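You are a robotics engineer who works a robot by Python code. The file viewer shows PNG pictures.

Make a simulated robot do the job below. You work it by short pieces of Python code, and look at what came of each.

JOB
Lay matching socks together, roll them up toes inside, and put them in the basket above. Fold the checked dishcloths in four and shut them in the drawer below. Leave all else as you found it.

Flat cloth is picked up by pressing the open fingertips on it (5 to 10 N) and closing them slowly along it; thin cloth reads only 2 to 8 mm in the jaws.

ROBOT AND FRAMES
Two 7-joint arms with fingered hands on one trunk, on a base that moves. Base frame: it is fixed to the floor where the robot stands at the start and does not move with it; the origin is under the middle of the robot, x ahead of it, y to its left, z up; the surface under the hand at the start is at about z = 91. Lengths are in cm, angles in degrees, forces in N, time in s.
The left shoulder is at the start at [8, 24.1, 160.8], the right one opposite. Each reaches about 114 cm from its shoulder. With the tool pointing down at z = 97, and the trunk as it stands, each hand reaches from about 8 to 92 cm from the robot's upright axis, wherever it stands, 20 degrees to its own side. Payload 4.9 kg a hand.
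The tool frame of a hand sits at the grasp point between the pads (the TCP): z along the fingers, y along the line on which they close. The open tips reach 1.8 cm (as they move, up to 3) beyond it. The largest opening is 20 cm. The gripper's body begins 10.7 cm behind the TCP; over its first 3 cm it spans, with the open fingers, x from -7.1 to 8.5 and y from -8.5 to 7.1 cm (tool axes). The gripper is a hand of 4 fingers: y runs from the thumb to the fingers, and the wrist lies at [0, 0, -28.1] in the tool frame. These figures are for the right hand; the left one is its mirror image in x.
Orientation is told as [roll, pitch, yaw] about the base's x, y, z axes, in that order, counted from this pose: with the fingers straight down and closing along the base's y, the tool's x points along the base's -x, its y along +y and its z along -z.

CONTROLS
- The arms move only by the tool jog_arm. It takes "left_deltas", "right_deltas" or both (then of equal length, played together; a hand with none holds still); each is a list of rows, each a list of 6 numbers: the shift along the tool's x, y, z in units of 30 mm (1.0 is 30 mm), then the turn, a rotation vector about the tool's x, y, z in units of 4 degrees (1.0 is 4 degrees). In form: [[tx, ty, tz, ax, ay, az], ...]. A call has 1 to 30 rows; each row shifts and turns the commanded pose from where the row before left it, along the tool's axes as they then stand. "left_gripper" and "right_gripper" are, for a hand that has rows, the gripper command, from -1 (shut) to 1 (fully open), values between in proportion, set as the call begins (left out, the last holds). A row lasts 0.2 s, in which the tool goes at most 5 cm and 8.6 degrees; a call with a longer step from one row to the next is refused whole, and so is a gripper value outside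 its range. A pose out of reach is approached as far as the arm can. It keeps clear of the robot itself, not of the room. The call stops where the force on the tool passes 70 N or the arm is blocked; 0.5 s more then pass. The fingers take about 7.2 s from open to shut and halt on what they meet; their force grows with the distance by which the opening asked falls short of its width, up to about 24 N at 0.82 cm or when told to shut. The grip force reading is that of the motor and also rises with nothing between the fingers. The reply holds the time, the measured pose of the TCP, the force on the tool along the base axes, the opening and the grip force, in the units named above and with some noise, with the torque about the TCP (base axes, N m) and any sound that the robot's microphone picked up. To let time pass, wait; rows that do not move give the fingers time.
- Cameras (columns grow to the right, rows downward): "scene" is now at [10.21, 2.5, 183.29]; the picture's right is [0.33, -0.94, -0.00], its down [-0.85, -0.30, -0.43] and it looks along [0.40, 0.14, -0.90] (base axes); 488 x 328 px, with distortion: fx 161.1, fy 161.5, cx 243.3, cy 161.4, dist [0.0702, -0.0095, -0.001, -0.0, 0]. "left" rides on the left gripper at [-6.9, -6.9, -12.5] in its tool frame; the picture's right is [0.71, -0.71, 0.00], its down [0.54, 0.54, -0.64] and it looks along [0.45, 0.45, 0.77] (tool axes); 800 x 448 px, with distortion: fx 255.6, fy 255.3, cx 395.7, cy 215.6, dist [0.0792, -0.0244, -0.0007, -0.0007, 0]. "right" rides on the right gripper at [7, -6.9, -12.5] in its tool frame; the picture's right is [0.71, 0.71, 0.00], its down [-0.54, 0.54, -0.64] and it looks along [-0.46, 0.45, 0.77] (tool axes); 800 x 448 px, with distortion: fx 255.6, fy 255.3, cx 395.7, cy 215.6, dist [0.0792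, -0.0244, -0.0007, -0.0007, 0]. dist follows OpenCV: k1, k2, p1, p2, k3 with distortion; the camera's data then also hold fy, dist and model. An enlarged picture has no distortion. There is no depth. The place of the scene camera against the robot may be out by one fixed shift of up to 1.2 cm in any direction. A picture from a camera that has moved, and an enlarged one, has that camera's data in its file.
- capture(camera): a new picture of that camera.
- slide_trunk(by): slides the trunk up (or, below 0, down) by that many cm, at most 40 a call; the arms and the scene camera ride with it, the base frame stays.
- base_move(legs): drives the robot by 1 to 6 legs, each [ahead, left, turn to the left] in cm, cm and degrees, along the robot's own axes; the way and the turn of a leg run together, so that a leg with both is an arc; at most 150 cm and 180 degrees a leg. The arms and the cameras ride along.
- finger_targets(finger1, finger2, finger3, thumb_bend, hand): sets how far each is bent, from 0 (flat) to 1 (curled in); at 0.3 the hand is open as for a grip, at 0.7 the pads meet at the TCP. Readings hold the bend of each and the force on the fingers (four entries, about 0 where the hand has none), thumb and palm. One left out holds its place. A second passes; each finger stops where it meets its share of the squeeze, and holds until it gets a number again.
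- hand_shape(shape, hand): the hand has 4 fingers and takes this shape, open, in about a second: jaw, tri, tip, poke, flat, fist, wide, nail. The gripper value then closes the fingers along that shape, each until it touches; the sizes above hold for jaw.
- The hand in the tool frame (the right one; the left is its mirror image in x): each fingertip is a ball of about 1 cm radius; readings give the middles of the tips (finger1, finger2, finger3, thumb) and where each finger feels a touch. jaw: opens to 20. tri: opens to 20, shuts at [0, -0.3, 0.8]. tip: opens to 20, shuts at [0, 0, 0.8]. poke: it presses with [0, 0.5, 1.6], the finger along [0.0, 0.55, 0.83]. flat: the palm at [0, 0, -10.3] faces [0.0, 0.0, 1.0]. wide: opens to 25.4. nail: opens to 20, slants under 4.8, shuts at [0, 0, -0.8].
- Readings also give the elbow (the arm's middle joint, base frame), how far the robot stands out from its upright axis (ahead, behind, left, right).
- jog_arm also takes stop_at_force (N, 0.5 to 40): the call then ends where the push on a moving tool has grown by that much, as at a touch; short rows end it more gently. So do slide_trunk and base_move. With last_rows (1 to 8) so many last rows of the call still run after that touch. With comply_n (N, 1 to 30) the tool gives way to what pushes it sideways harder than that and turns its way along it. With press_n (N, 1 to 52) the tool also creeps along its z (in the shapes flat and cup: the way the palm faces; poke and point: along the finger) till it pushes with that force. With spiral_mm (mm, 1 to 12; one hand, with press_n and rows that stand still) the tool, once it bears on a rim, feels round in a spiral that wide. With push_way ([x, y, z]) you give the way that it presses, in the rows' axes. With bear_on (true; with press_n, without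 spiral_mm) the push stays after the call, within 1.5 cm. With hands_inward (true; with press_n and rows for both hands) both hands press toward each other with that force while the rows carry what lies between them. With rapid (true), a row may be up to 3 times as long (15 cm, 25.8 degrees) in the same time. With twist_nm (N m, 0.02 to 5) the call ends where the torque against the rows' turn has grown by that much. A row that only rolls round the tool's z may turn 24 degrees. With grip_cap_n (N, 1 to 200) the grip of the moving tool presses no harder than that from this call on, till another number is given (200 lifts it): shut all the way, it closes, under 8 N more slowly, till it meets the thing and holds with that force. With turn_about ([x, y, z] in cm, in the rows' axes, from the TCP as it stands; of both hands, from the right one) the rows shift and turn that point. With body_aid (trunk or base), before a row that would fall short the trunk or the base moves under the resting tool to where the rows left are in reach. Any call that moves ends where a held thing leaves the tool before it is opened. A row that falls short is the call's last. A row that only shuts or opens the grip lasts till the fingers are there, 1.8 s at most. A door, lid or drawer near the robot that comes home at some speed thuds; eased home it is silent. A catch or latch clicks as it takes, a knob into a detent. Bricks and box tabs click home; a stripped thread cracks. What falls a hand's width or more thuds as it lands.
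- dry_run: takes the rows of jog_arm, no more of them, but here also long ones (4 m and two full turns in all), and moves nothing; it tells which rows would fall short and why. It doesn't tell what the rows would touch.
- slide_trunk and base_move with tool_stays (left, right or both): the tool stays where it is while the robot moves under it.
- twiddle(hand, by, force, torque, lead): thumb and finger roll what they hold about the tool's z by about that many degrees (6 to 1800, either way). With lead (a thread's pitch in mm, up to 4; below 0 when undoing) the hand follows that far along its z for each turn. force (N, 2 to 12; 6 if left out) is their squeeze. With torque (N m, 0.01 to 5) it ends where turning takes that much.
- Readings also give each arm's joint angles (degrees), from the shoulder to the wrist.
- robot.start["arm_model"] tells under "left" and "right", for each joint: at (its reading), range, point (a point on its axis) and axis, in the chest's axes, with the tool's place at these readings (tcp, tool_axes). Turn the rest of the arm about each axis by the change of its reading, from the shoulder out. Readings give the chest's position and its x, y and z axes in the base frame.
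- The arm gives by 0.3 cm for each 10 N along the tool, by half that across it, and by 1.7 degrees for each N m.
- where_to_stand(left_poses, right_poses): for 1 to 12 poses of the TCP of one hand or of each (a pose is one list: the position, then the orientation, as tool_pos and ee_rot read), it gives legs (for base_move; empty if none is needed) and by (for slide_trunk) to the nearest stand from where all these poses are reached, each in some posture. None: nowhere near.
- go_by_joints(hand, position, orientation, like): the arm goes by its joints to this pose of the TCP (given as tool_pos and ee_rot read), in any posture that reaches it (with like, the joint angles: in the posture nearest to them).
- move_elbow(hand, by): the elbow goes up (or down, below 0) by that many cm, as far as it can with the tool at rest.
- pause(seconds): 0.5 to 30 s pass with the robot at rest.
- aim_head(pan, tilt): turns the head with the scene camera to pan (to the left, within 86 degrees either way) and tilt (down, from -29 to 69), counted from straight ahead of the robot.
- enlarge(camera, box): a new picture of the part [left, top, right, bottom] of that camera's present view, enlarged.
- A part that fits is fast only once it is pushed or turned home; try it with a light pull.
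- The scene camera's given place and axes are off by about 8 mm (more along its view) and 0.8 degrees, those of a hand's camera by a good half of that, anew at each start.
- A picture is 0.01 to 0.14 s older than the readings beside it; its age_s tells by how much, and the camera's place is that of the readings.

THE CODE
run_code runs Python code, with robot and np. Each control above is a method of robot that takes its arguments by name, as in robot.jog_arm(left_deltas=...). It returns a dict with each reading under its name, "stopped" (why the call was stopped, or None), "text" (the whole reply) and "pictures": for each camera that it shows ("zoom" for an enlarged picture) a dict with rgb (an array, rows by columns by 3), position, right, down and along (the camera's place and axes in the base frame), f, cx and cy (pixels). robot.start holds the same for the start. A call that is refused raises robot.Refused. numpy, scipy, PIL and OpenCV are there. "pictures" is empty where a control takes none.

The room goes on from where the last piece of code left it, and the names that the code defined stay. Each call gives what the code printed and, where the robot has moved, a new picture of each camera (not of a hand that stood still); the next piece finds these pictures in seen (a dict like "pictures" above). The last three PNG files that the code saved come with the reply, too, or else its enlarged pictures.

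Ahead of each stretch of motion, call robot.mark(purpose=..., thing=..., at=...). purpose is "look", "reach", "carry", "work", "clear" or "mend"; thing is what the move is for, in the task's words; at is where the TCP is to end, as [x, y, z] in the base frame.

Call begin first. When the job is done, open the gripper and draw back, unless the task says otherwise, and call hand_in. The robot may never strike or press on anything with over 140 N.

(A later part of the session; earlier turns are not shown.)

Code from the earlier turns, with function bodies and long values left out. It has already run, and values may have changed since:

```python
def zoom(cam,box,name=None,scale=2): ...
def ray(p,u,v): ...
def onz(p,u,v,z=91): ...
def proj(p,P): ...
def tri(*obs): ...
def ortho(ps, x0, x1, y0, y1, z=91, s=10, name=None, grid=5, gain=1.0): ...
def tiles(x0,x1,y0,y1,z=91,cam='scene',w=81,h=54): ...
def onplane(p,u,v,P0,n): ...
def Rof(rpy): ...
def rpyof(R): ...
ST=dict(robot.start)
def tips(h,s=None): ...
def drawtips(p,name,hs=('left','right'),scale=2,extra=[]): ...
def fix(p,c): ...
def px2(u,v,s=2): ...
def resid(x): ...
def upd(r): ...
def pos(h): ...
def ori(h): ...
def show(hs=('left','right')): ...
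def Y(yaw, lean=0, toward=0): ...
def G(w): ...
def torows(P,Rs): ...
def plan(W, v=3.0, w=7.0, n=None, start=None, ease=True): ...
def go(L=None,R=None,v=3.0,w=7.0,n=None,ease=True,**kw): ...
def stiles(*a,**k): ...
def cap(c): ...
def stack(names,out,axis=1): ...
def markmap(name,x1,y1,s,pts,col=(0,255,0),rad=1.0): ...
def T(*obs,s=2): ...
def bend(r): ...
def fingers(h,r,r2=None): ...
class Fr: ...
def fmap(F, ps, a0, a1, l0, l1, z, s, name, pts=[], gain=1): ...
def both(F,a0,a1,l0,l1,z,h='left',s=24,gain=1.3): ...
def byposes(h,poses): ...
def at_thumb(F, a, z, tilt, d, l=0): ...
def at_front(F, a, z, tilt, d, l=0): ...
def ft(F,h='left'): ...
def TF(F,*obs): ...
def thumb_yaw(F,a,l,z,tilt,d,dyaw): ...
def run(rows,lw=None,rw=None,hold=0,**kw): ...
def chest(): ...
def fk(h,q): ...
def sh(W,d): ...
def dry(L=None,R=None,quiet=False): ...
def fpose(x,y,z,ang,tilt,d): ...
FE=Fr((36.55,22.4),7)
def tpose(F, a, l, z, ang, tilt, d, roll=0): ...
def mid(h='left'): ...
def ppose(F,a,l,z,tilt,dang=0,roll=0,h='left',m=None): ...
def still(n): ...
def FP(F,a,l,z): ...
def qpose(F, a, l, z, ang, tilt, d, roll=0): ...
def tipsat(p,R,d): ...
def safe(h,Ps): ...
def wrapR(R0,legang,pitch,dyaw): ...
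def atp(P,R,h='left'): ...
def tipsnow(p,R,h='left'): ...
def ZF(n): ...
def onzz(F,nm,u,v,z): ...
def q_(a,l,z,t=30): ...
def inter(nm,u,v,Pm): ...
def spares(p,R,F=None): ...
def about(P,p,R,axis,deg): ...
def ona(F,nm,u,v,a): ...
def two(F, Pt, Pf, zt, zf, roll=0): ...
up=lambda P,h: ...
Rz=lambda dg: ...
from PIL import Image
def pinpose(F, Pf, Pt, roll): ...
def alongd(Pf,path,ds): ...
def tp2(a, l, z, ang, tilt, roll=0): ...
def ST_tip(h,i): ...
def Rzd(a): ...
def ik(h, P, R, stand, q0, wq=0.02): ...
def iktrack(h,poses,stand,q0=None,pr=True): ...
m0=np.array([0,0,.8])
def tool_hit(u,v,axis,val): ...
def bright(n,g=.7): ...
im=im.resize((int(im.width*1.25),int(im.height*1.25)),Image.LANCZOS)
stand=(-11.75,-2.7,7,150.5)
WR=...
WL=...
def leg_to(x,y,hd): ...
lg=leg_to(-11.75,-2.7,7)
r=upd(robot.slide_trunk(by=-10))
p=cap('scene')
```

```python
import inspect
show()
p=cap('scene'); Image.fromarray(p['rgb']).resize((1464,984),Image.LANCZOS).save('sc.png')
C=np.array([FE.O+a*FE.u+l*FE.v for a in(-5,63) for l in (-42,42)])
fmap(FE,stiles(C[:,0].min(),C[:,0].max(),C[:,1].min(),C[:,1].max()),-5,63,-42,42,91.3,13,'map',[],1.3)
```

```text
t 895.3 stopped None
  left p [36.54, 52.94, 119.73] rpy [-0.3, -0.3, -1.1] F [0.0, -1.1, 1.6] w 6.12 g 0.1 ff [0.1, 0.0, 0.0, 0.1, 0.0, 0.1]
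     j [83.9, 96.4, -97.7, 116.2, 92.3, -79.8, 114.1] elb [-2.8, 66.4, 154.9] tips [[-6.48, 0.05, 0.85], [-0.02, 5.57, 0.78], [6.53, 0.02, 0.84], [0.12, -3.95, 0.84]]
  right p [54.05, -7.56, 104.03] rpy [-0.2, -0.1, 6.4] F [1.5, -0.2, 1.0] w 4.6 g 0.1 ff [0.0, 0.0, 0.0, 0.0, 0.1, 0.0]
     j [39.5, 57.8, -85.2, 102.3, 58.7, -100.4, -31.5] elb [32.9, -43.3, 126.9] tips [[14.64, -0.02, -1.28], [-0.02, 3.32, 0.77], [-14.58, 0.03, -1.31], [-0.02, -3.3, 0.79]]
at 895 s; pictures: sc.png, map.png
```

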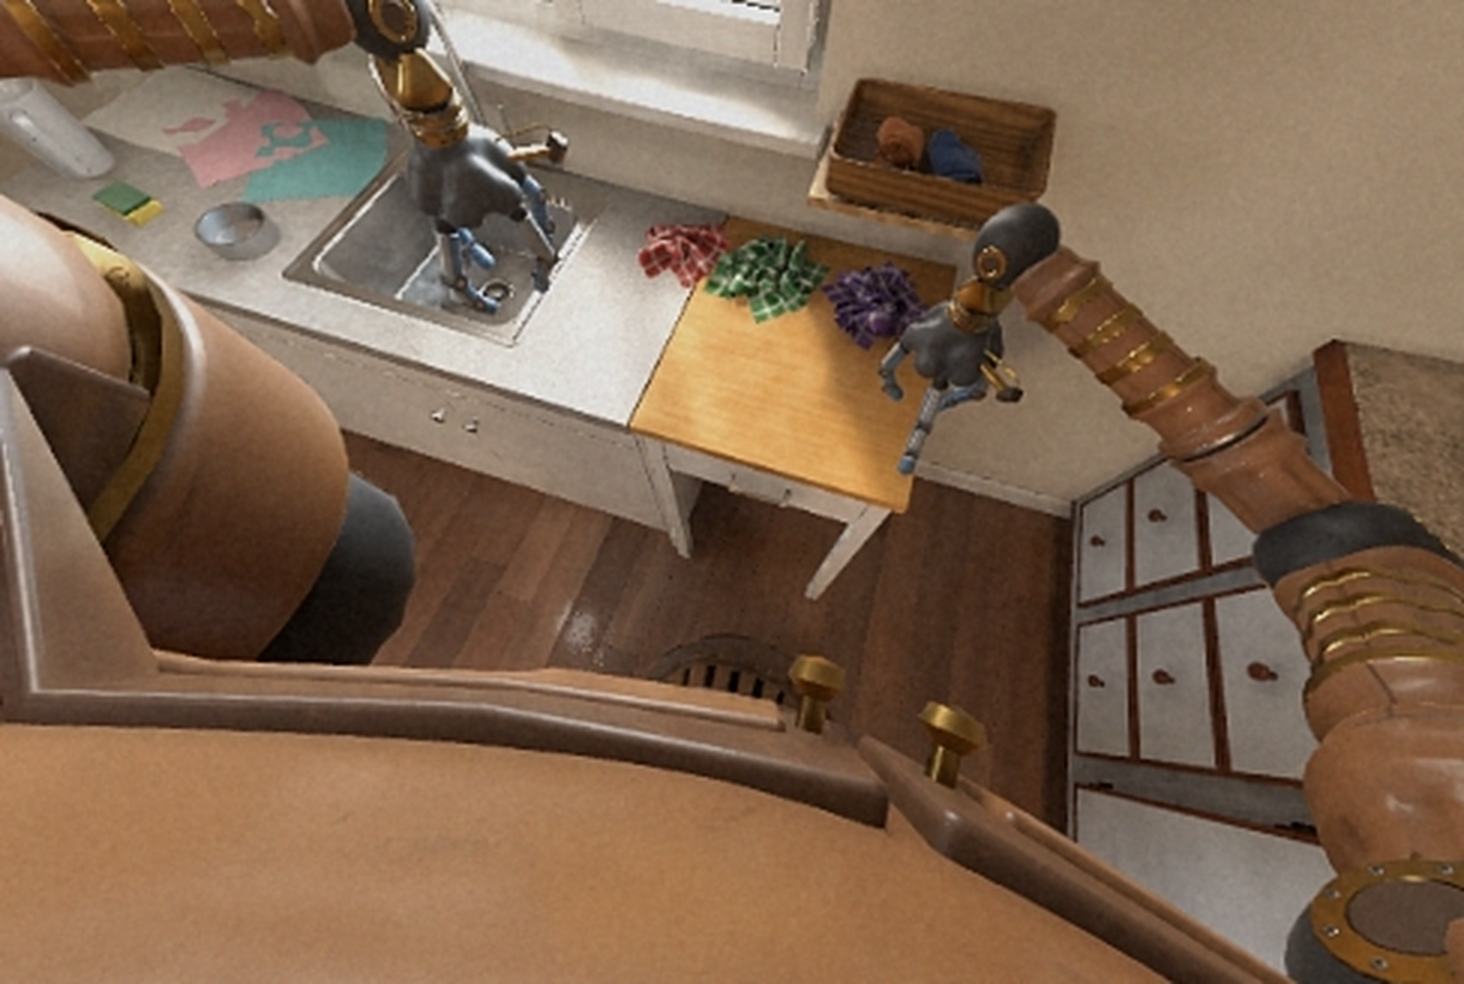

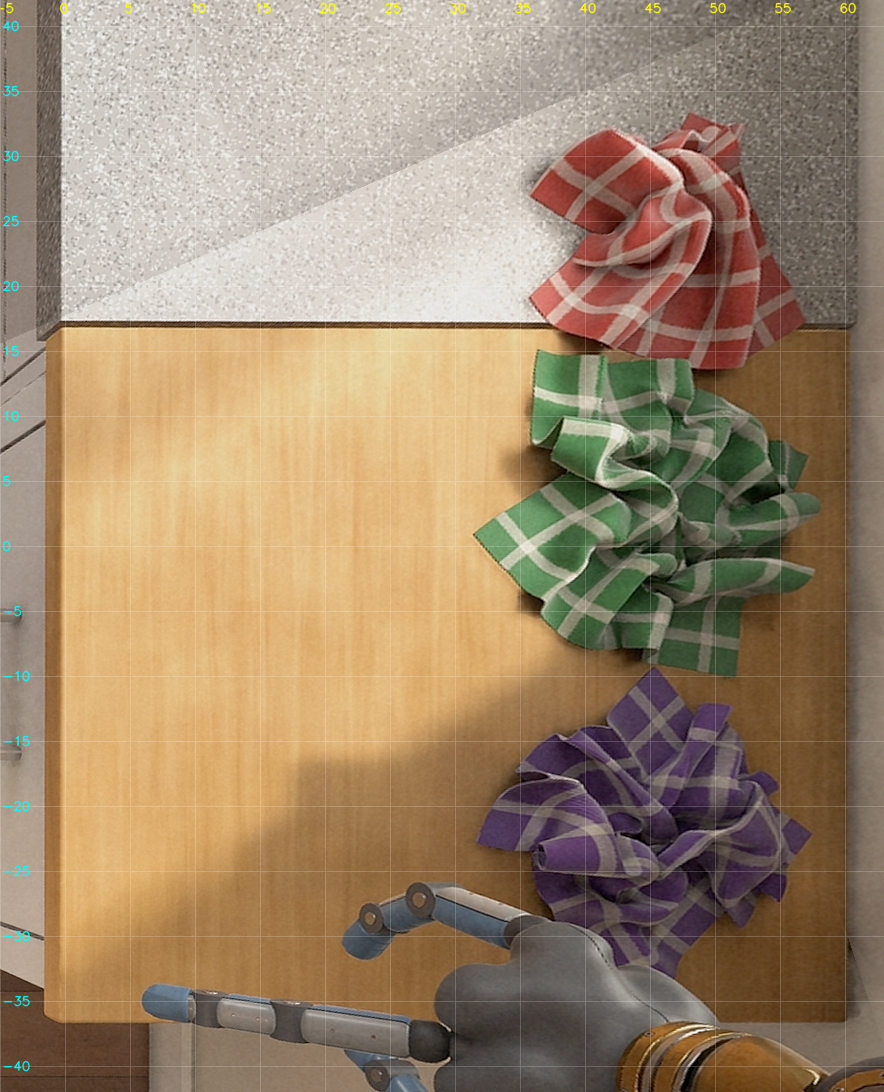

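```python
both(FE,26,60,-38,-6,91.4,'right',22,1.4)
P1=qpose(FE,35.45,-21.3,92.2,25,2.5,10)
print(FE.of(P1[0]),spares(*P1), FE.of(P1[0]+P1[1]@np.array([0,0,-28.1])))
dry(R=[(P1[0]+[0,0,5],P1[1]),P1])
```

```text
[ 30.73 -22.83  93.22] [array([ 35.3, -36.7,  94.5]), array([26.3, -8.9, 94.5])] [ 31.9  -22.45 121.29]
every row is in reach
at 895 s; pictures: scene, o.png
```

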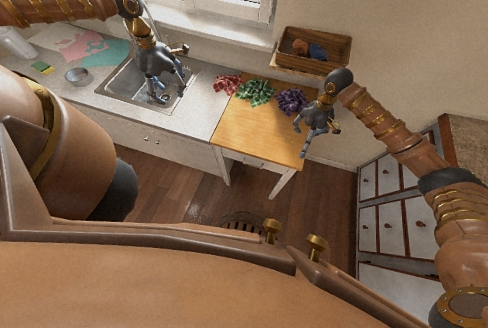

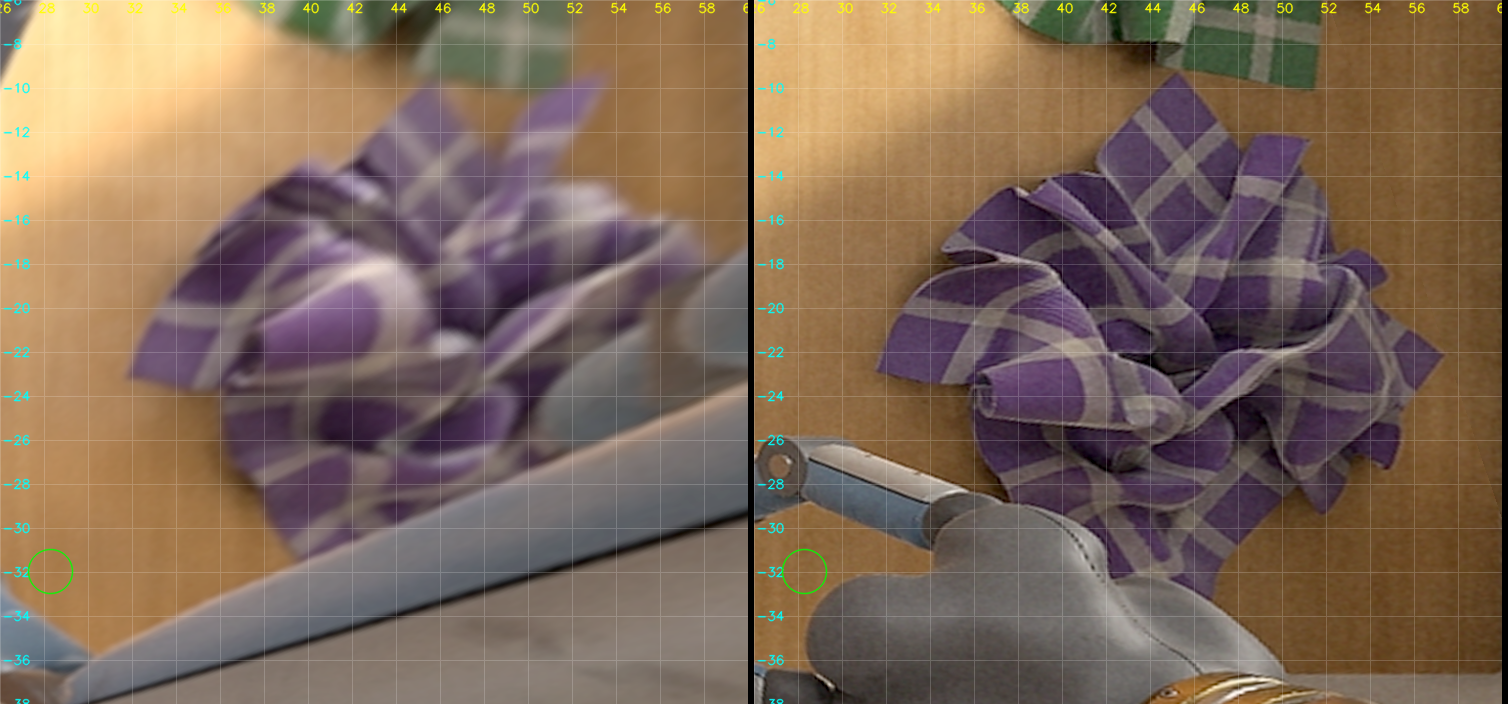

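```python
P1=qpose(FE,35.2,-21.3,92.25,25,2.5,10)
robot.mark(purpose='reach',thing='purple checked dishcloth, near corner',at=[round(float(x),1) for x in P1[0]])
r=go(R=[(P1[0]+[-0.5,0,5],P1[1]),(P1[0]+[0,0,1.0],P1[1])],v=3,w=7,rw=8.1)
if not r['bad']: r=go(R=[P1],v=0.4,hold=2)
show(['right']); ft(FE,'right')
both(FE,26,60,-38,-6,91.4,'right',22,1.4)
```

```text
t 900.4 stopped None
  right p [69.48, 3.43, 93.31] rpy [-2.5, 0.1, -65.1] F [0.0, -0.8, 0.8] w 8.09 g 0.2 ff [0.0, 0.0, 0.0, 0.0, 0.1, 0.1]
     j [5.7, 59.1, -66.9, 46.4, 53.4, -85.7, 17.9] elb [38.0, -21.7, 128.8] tips [[14.64, -0.02, -1.28], [-0.04, 4.94, 0.85], [-14.58, 0.03, -1.31], [-0.02, -5.08, 0.77]]
front,rear: [array([ 35.05, -21.37,  92.25]), array([ 25.52, -24.43,  92.76])]
at 900 s; pictures: scene, right, o.png
```

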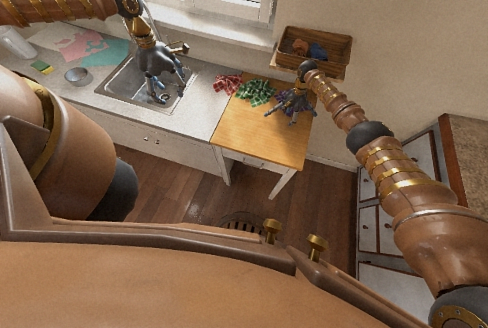

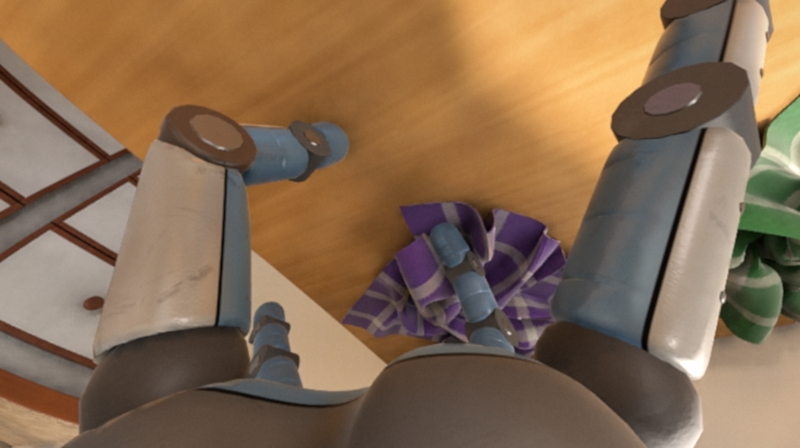

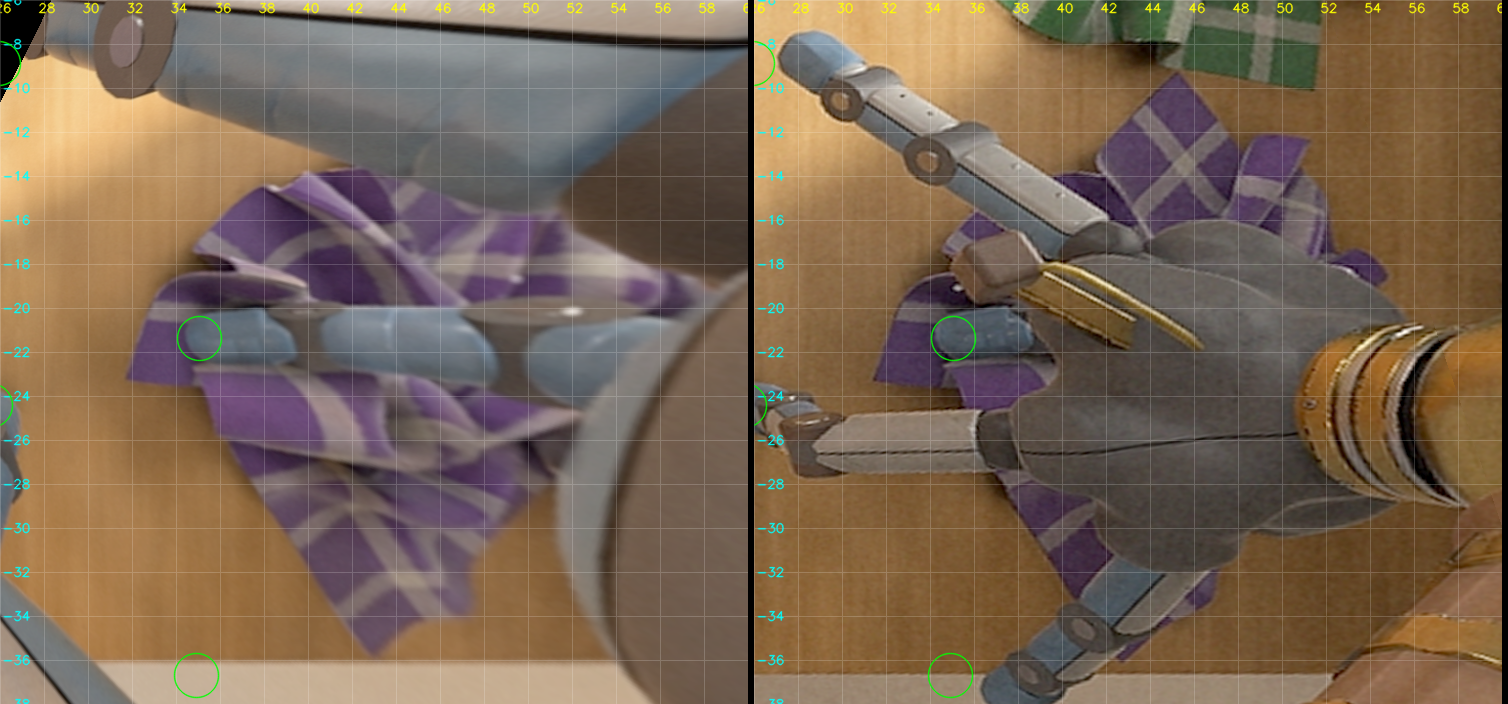

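```python
P2=qpose(FE,9.5,-31.3,92.25,25,2.5,10)
robot.mark(purpose='work',thing='purple checked dishcloth: draw the corner out',at=[round(float(x),1) for x in P2[0]])
p0=pos('right'); dz=P2[0][2]-p0[2]
rows=plan({'right':[(P2[0]-[0,0,dz],ori('right'))]},v=1.8,w=7)
rows={'right':[[0.]*6]*4+rows['right']}
print(len(rows['right']))
r=run(rows,press_n=5)
show(['right']); ft(FE,'right')
both(FE,0,60,-42,2,91.4,'right',13,1.4)
```

```text
24
t 905.5 stopped None
  right p [45.4, -9.63, 93.23] rpy [-2.0, 0.0, -65.1] F [4.1, 1.3, 4.8] w 8.09 g 0.1 ff [0.1, 0.1, 0.0, 0.0, 0.1, 0.0]
     j [50.7, 33.5, -86.7, 107.4, 36.0, -107.7, 28.3] elb [19.5, -40.4, 113.2] tips [[14.64, -0.02, -1.28], [0.01, 5.17, 0.76], [-14.58, 0.03, -1.31], [-0.02, -5.08, 0.77]]
front,rear: [array([  9.77, -31.28,  92.29]), array([  0.03, -34.46,  92.64])]
at 906 s; pictures: scene, right, o.png
```

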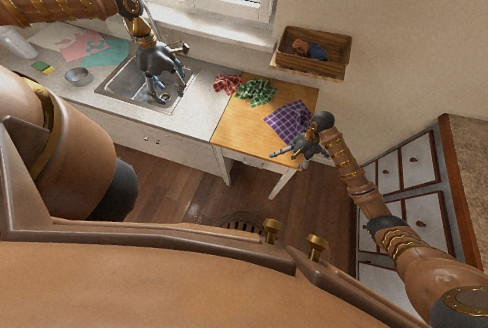

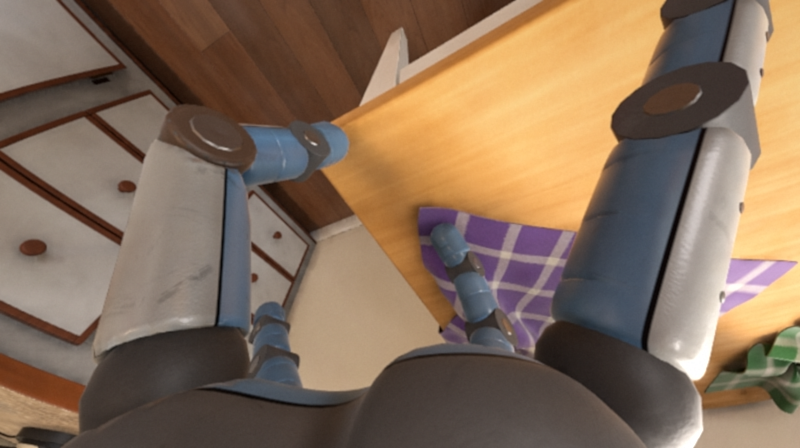

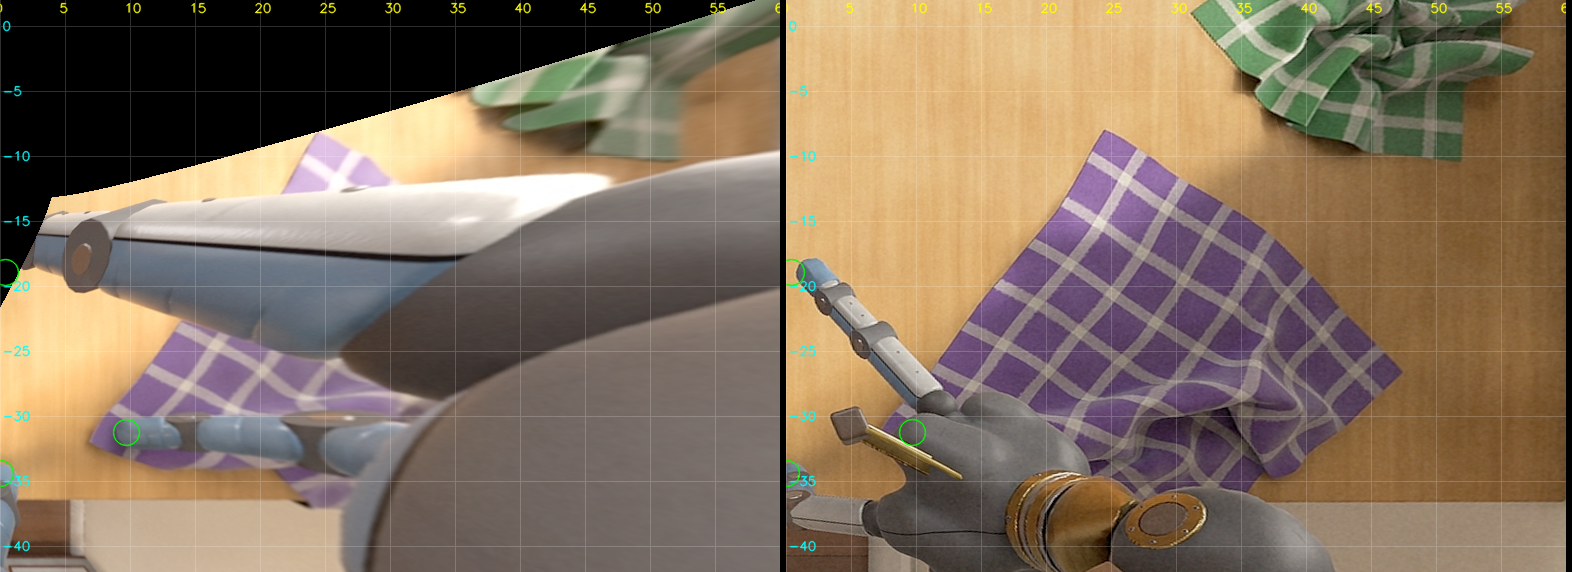

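```python
def multi(Ps):
    out={}
    for h,p in Ps.items():
        out.update(byposes(h,p)); a=np.array(out[h]); print(h,'rows',len(a),'max step %.1f cm %.1f deg'%(np.linalg.norm(a[:,:3],axis=1).max()*3,np.linalg.norm(a[:,3:],axis=1).max()*4))
    return out
def dryrows(rows):
    r=robot.dry_run(**{h+'_deltas':v[:30] for h,v in rows.items()}); print('\n'.join(l for l in r['text'].split('\n') if 'fingertips' not in l)); return 'every row is in reach' in r['text']
def pathposes(h,wp,n,ease=True):
    plan({h:wp},n=n,ease=ease); P,Rs=plan.poses[h]; return list(zip(P[1:],Rs[1:]))
Fa=[9.3,8.4,7.2,5.9,4.6,3.4,2.3,1.4,0.9,0.85,0.85,0.85,0.85,0.85,0.85,0.85]
tl=[2.2,2.2,2,-2,-10,-18,-26,-34,-41,-43,-43,-43,-42,-38,-34,-31]
Pr=[]
for k,(a,t) in enumerate(zip(Fa,tl)):
    d=max(10.15-0.55*(k+1),2.8); l=-31.28-(9.77-a)*0.10
    P=qpose(FE,a,l,92.2,25,t,d); Pr.append(P)
    print(k,round(d,2),FE.of(P[0]+P[1]@np.array([0,-d/2,.8])),spares(*P))
PL=qpose(FE,17.3,-12.6,96.5,22,2.5,10,-2)
Pl=pathposes('left',[(FE.O+FE.u*11+FE.v*2+[0,0,106],None if 0 else Y(-45)),PL],16)
rows=multi({'left':Pl,'right':Pr}); dryrows(rows)
```

```text
0 9.6 [  0.18 -34.29  92.57] [array([  9.3, -46.7,  94.5]), array([  0.3, -18.9,  94.5])]
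1 9.05 [ -0.2  -34.21  92.55] [array([  8.7, -46.7,  94.5]), array([ -0.3, -18.9,  94.5])]
2 8.5 [ -0.88 -34.16  92.5 ] [array([  7.7, -46.7,  94.4]), array([ -1.3, -18.9,  94.4])]
3 7.95 [ -1.66 -34.12  91.92] [array([  6.6, -46.8,  94.2]), array([ -2.5, -19. ,  94.2])]
4 7.4 [ -2.33 -34.05  90.92] [array([  5.3, -46.9,  93.6]), array([ -3.7, -19.2,  93.6])]
5 6.85 [ -2.8  -33.93  90.08] [array([  4.2, -47. ,  93.1]), array([ -4.8, -19.2,  93.1])]
6 6.3 [ -3.09 -33.78  89.44] [array([  3.2, -47.1,  92.7]), array([ -5.8, -19.3,  92.7])]
7 5.75 [ -3.13 -33.59  88.98] [array([  2.5, -47.1,  92.3]), array([ -6.5, -19.3,  92.3])]
8 5.2 [ -2.83 -33.38  88.79] [array([  2.2, -47.1,  92.1]), array([ -6.8, -19.3,  92.1])]
9 4.65 [ -2.38 -33.22  89.03] [array([  2.4, -47. ,  92.2]), array([ -6.6, -19.3,  92.2])]
10 4.1 [ -2.  -33.1  89.4] [array([  2.6, -47. ,  92.3]), array([ -6.4, -19.2,  92.3])]
11 3.55 [ -1.62 -32.97  89.78] [array([  2.8, -46.9,  92.5]), array([ -6.3, -19.1,  92.5])]
12 3.0 [ -1.27 -32.86  90.19] [array([  3. , -46.8,  92.8]), array([ -6.1, -19.1,  92.8])]
13 2.8 [ -1.25 -32.85  90.48] [array([  3.1, -46.8,  93. ]), array([ -5.9, -19. ,  93. ])]
14 2.8 [ -1.36 -32.89  90.63] [array([  3.1, -46.8,  93.2]), array([ -5.9, -19. ,  93.2])]
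15 2.8 [ -1.43 -32.91  90.76] [array([  3.2, -46.8,  93.3]), array([ -5.8, -19. ,  93.3])]
left rows 16 max step 4.0 cm 5.3 deg
right rows 16 max step 1.2 cm 8.0 deg
every row is in reach
at 906 s; pictures: scene
```

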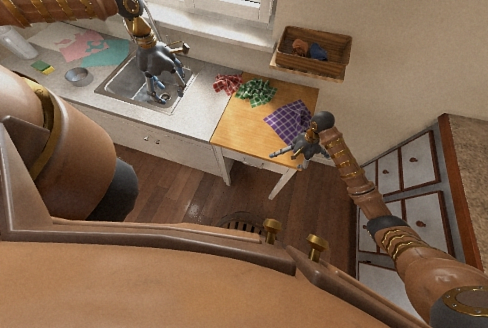

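```python
Fa=[9.1,7.9,6.5,5.2,4.0,2.9,2.0,1.3,0.9,0.85,0.85,0.85,0.85,0.85,0.85,0.85,0.85,0.85]
tl=[2.2,2.2,2,-2,-9,-17,-25,-33,-40,-43,-43,-43,-43,-43,-42,-39,-35,-32]
Pr=[]
for k,(a,t) in enumerate(zip(Fa,tl)):
    d=max(10.15-0.55*(k+0.7),2.8); l=-31.28-(9.77-a)*0.10
    Pr.append(qpose(FE,a,l,92.2,25,t,d))
Pl=pathposes('left',[(FE.O+FE.u*11+FE.v*2+[0,0,106],Y(-45)),PL],18)
rows=multi({'left':Pl,'right':Pr})
robot.mark(purpose='reach',thing='purple checked dishcloth: pinch its corner at the table edge',at=[round(float(x),1) for x in Pr[-1][0]])
r=run(rows,lw=8.1,rw=0.9,grip_cap_n=12)
show(); ft(FE,'right'); ft(FE,'left')
zoom('right',[290,100,510,320],'a',2); bright('a')
both(FE,-8,46,-42,2,91.4,'left',14,1.4)
```

```text
left rows 18 max step 3.5 cm 4.8 deg
right rows 18 max step 1.1 cm 8.0 deg
t 910.3 stopped None
  left p [50.6, 10.25, 97.45] rpy [-2.6, -2.1, -67.9] F [-1.2, -1.2, 1.4] w 8.13 g 0.1 ff [0.0, 0.0, 0.1, 0.0, 0.0, 0.0]
     j [30.9, 77.1, -109.5, 96.6, 77.0, -70.8, 85.0] elb [30.2, 45.0, 139.0] tips [[-14.43, -0.04, -1.1], [-0.02, 5.08, 0.76], [14.37, 0.03, -1.18], [0.01, -5.11, 0.77]]
  right p [39.81, -10.22, 92.01] rpy [31.3, 0.3, -65.0] F [0.3, -2.2, 1.4] w 0.97 g 2.9 ff [0.1, 0.0, 0.0, 0.0, 1.3, 0.0]
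     j [80.0, 47.3, -132.0, 128.6, 9.8, -70.6, 49.6] elb [10.5, -54.9, 118.0] tips [[12.89, -0.04, -0.14], [-0.04, 1.32, 0.63], [-13.54, -0.03, -0.41], [-0.02, -0.73, 0.73]]
front,rear: [array([  0.66, -32.36,  92.16]), array([ -0.97, -32.86,  91.01])]
front,rear: [array([ 17.35, -12.51,  96.46]), array([  7.5 , -15.12,  96.91])]
at 910 s; pictures: scene, right, left, a.png, o.png
```

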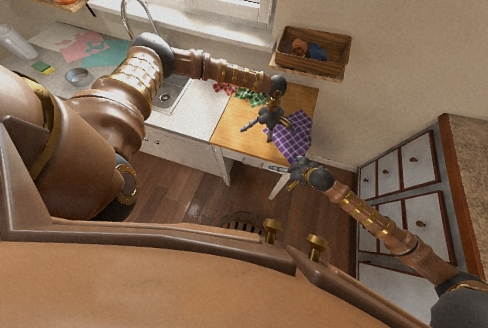

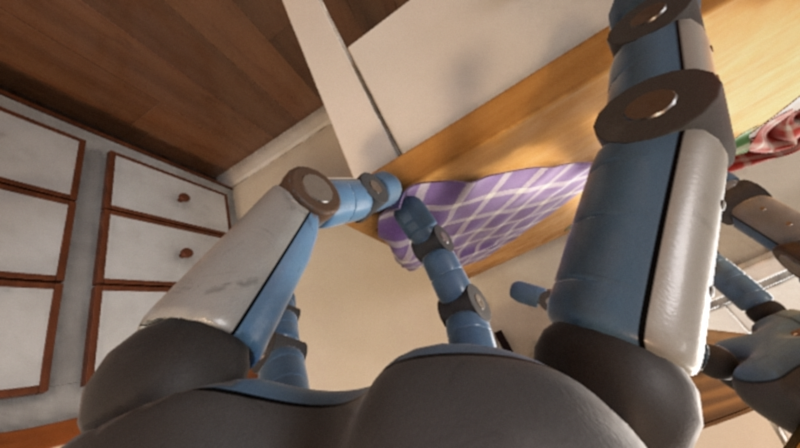

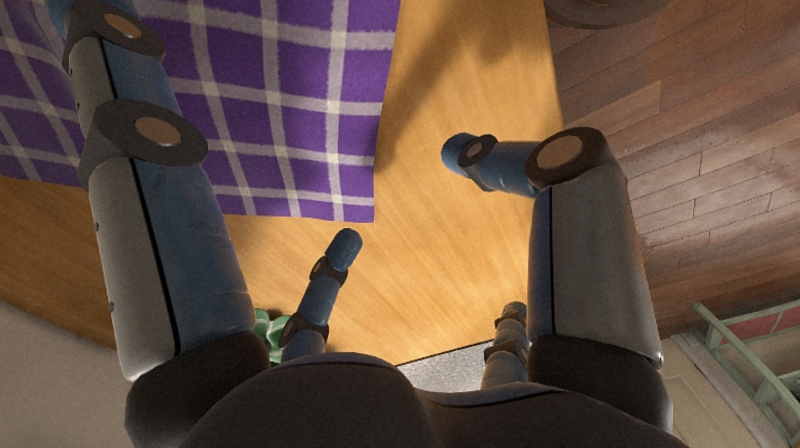

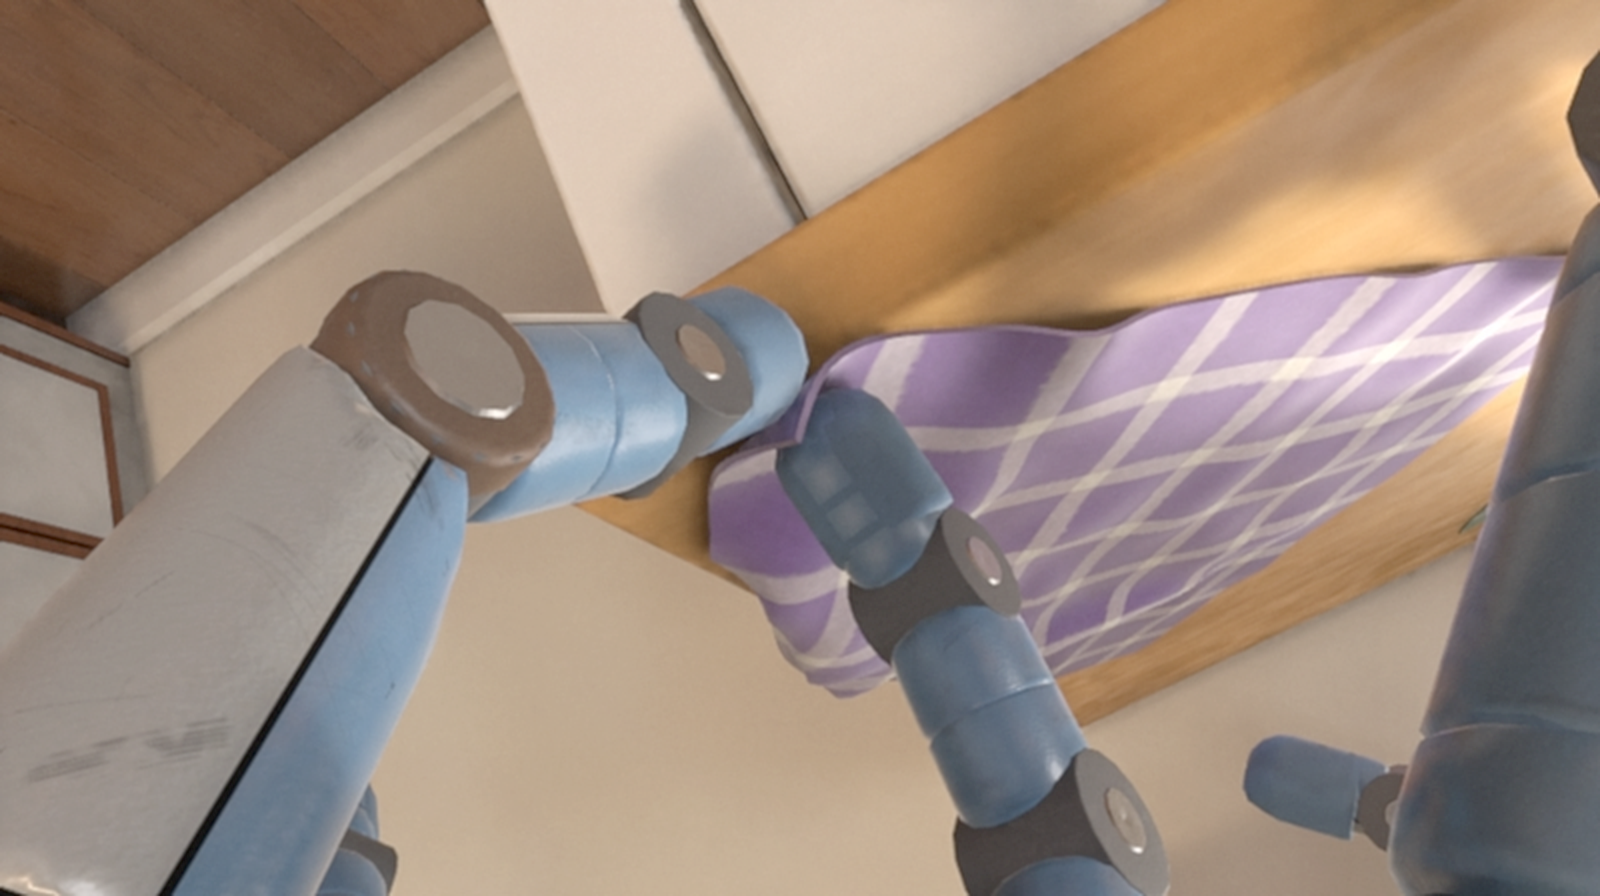

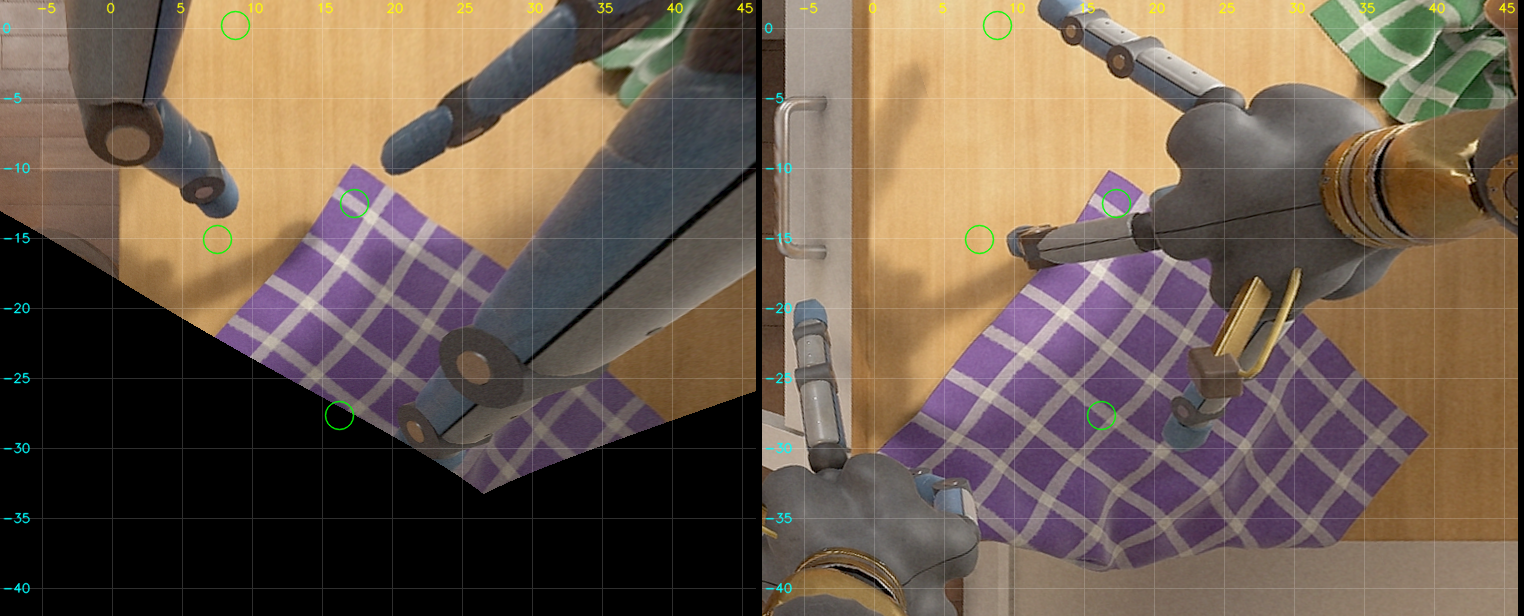

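```python
r=upd(robot.finger_targets(finger1=0,finger3=0,finger2=0.73,thumb_bend=0.73,hand='right'))
print(ST['right_finger forces'],ST['right_fingertips'],[ (k,r[k]) for k in r if 'bend' in k])
Np=np.array([-0.15,-32.6]); F0=np.array([18.5,-13.55]); rad=np.linalg.norm(F0-Np); th0=np.degrees(np.arctan2(*(F0-Np)[::-1])); print(rad,th0)
def arc(th,rr): return Np+rr*np.array([np.cos(np.radians(th)),np.sin(np.radians(th))])
Pl=[qpose(FE,*(np.array([17.35,-12.5])*(1-s)+F0*s),z,22,2.5,10.2,-2) for s,z in [(.4,95.6),(.8,94.3),(1,93.2),(1,92.6),(1,92.25),(1,92.12),(1,92.12)]]
robot.mark(purpose='reach',thing='purple checked dishcloth, second corner',at=[round(float(x),1) for x in Pl[-1][0]])
r=run(multi({'left':Pl})); show(['left']); ft(FE,'left')
if not r['bad']:
    u=np.linspace(0,1,10)[1:]; u=u*u*(3-2*u)
    Pl=[qpose(FE,*arc(th0+(68-th0)*s,rad),92.12,22,2.5,10.2,-2) for s in u]
    robot.mark(purpose='work',thing='purple checked dishcloth: spread it by its second corner',at=[round(float(x),1) for x in Pl[-1][0]])
    r=run(multi({'left':Pl}))
show(); ft(FE,'left')
both(FE,-8,46,-42,2,91.4,'left',14,1.4)
```

```text
[0.0, 0.0, 0.0, 0.1, 4.9, 0.0] [[13.92, 0.01, -0.67], [-0.04, 1.37, 0.75], [-14.37, -0.03, -1.04], [-0.03, -0.35, 0.39]] [('left_bend', [0.0, 0.54, 0.0, 0.54]), ('right_bend', [0.0, 0.68, 0.0, 0.73])]
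26.65942610034957 45.60788996983874
left rows 7 max step 1.4 cm 0.2 deg
t 913.5 stopped None
  left p [51.96, 9.42, 93.23] rpy [-1.9, -2.0, -67.9] F [0.0, 0.7, 5.0] w 8.15 g 0.1 ff [0.0, 0.0, 0.0, 0.0, 0.0, 0.1]
     j [28.0, 74.3, -111.2, 90.7, 75.0, -67.9, 83.6] elb [30.7, 42.8, 136.8] tips [[-14.43, -0.04, -1.1], [0.04, 4.9, 0.77], [14.37, 0.03, -1.18], [0.01, -5.11, 0.77]]
front,rear: [array([ 18.41, -13.48,  92.3 ]), array([  8.76, -16.11,  92.63])]
left rows 9 max step 1.7 cm 0.6 deg
t 915.8 stopped None
  left p [42.67, 13.95, 93.29] rpy [-2.4, -2.2, -68.5] F [0.3, -0.6, 4.6] w 8.09 g 0.0 ff [0.0, 0.1, 0.0, 0.1, 0.1, 0.0]
     j [39.0, 75.4, -117.0, 107.2, 69.2, -67.5, 90.0] elb [26.1, 49.8, 137.3] tips [[-14.43, -0.04, -1.1], [0.04, 4.9, 0.77], [14.37, 0.03, -1.18], [0.01, -5.11, 0.77]]
  right p [39.77, -10.14, 92.16] rpy [31.5, 0.3, -65.0] F [-1.5, -2.7, 5.2] w 13.24 g 2.5 ff [0.0, 0.0, 0.0, 0.1, 4.6, 0.1]
     j [79.9, 47.3, -131.9, 128.7, 9.8, -70.6, 49.6] elb [10.6, -54.8, 118.0] tips [[14.62, 0.02, -1.27], [0.02, 1.34, 0.79], [-14.8, 0.04, -1.47], [-0.04, -0.5, 0.54]]
front,rear: [array([ 9.75, -7.91, 92.31]), array([  0.07, -10.43,  92.73])]
at 916 s; pictures: scene, right, left, o.png
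```

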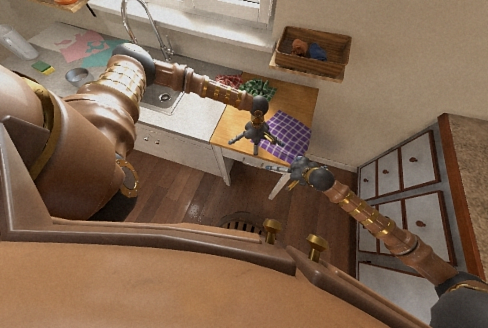

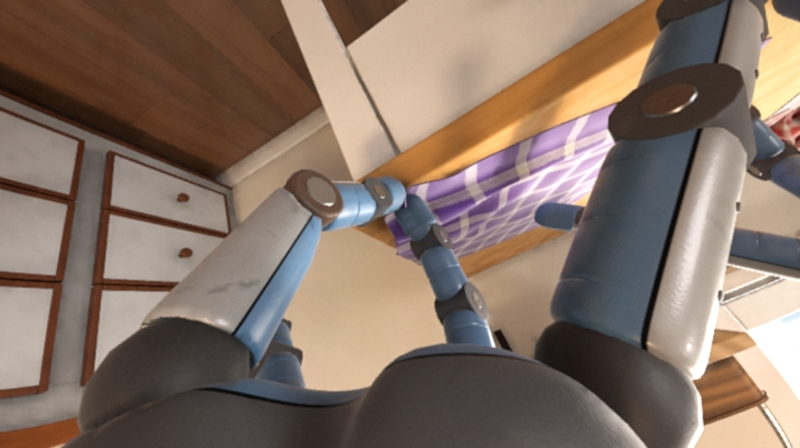

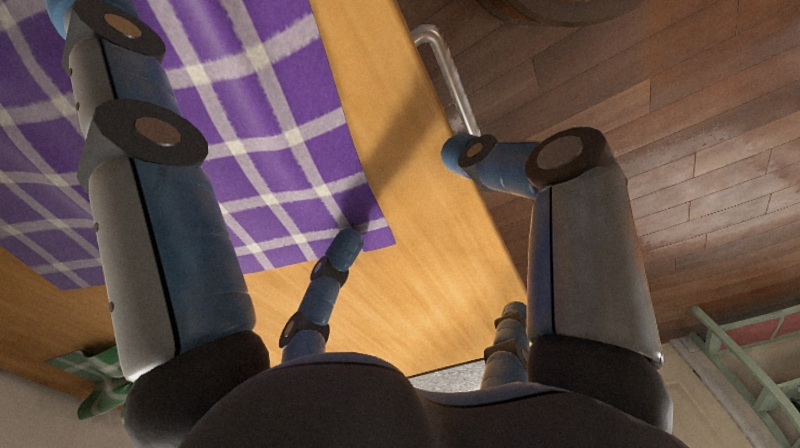

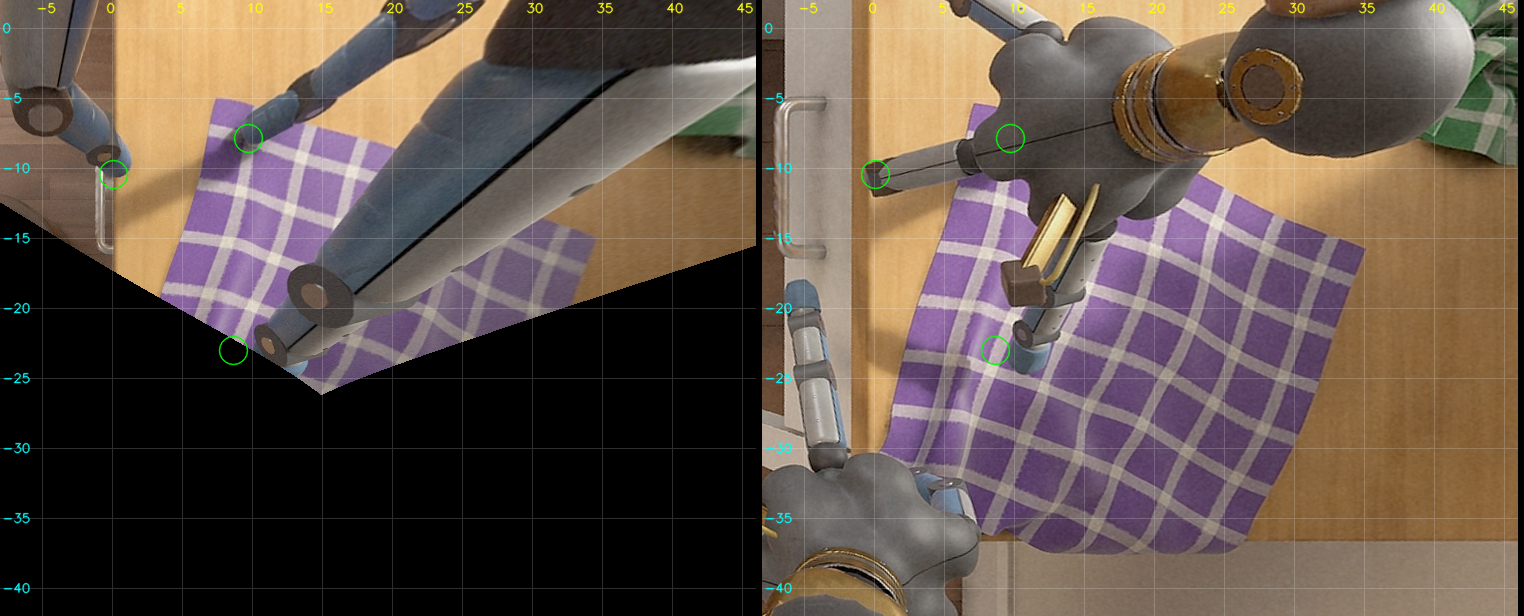

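```python
Pl=[]
for k,(a,t) in enumerate(zip(Fa,tl)):
    d=max(10.05-0.55*(k+0.7),2.8); a=a+0.1; l=Np[1]+np.sqrt(rad**2-(a-Np[0])**2)
    P=qpose(FE,a,l,92.25,22,t,d,-2-3.5*min(1,k/6)); Pl.append(P)
    if k%3==0: print(k,round(d,2),FE.of(P[0]+P[1]@np.array([0,-d/2,.8])),spares(*P))
rows=multi({'left':Pl})
if dryrows(rows):
    robot.mark(purpose='reach',thing='purple checked dishcloth: pinch its second corner at the table edge',at=[round(float(x),1) for x in Pl[-1][0]])
    r=run(rows,lw=0.9,grip_cap_n=12)
    if not r['bad']: r=upd(robot.finger_targets(finger1=0,finger3=0,finger2=0.73,thumb_bend=0.73,hand='left'))
show(); ft(FE,'left')
zoom('left',[290,100,510,320],'a',1); bright('a')
both(FE,-8,46,-42,2,91.4,'left',14,1.4)
```

```text
0 9.67 [ -0.13 -10.12  92.62] [array([  8.4, -22.9,  95. ]), array([ 0.8,  5.3, 94. ])]
3 8.02 [-2.43 -8.59 91.97] [array([  5.1, -21.5,  95.2]), array([-2.4,  6.6, 93.2])]
6 6.37 [-3.41 -7.78 89.57] [array([  2.2, -21. ,  94.2]), array([-5.3,  7.1, 91.4])]
9 4.72 [-2.3  -7.15 89.05] [array([  1.7, -20.8,  93.6]), array([-5.9,  7.3, 90.8])]
12 3.07 [-1.16 -6.74 90.17] [array([  2.2, -20.6,  94.1]), array([-5.3,  7.5, 91.3])]
15 2.8 [-1.11 -6.69 90.5 ] [array([  2.4, -20.6,  94.4]), array([-5.2,  7.5, 91.6])]
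left rows 18 max step 1.2 cm 8.0 deg
every row is in reach
t 921.1 stopped None
  left p [36.52, 15.93, 92.22] rpy [31.8, -5.2, -67.5] F [-3.6, -2.0, 3.1] w 11.65 g 0.1 ff [0.0, 0.0, 0.0, 0.0, 0.0, 0.1]
     j [43.8, 67.9, -134.8, 127.4, 12.7, -84.9, 123.7] elb [21.5, 51.0, 130.9] tips [[-13.08, 0.01, -0.3], [-0.05, 1.13, 0.74], [12.93, 0.04, -0.19], [0.08, -0.88, 0.61]]
  right p [39.72, -10.15, 92.14] rpy [31.4, 0.3, -65.0] F [-1.7, -2.0, 5.0] w 13.24 g 2.4 ff [0.1, 0.1, 0.1, 0.0, 4.6, 0.1]
     j [79.8, 47.2, -131.9, 128.5, 9.9, -70.5, 49.5] elb [10.6, -54.8, 118.1] tips [[14.62, 0.02, -1.27], [0.05, 1.42, 0.75], [-14.8, 0.04, -1.47], [-0.04, -0.5, 0.54]]
front,rear: [array([ 0.5 , -6.11, 92.19]), array([-1.23, -6.54, 91.23])]
at 921 s; pictures: scene, left, a.png, o.png
```

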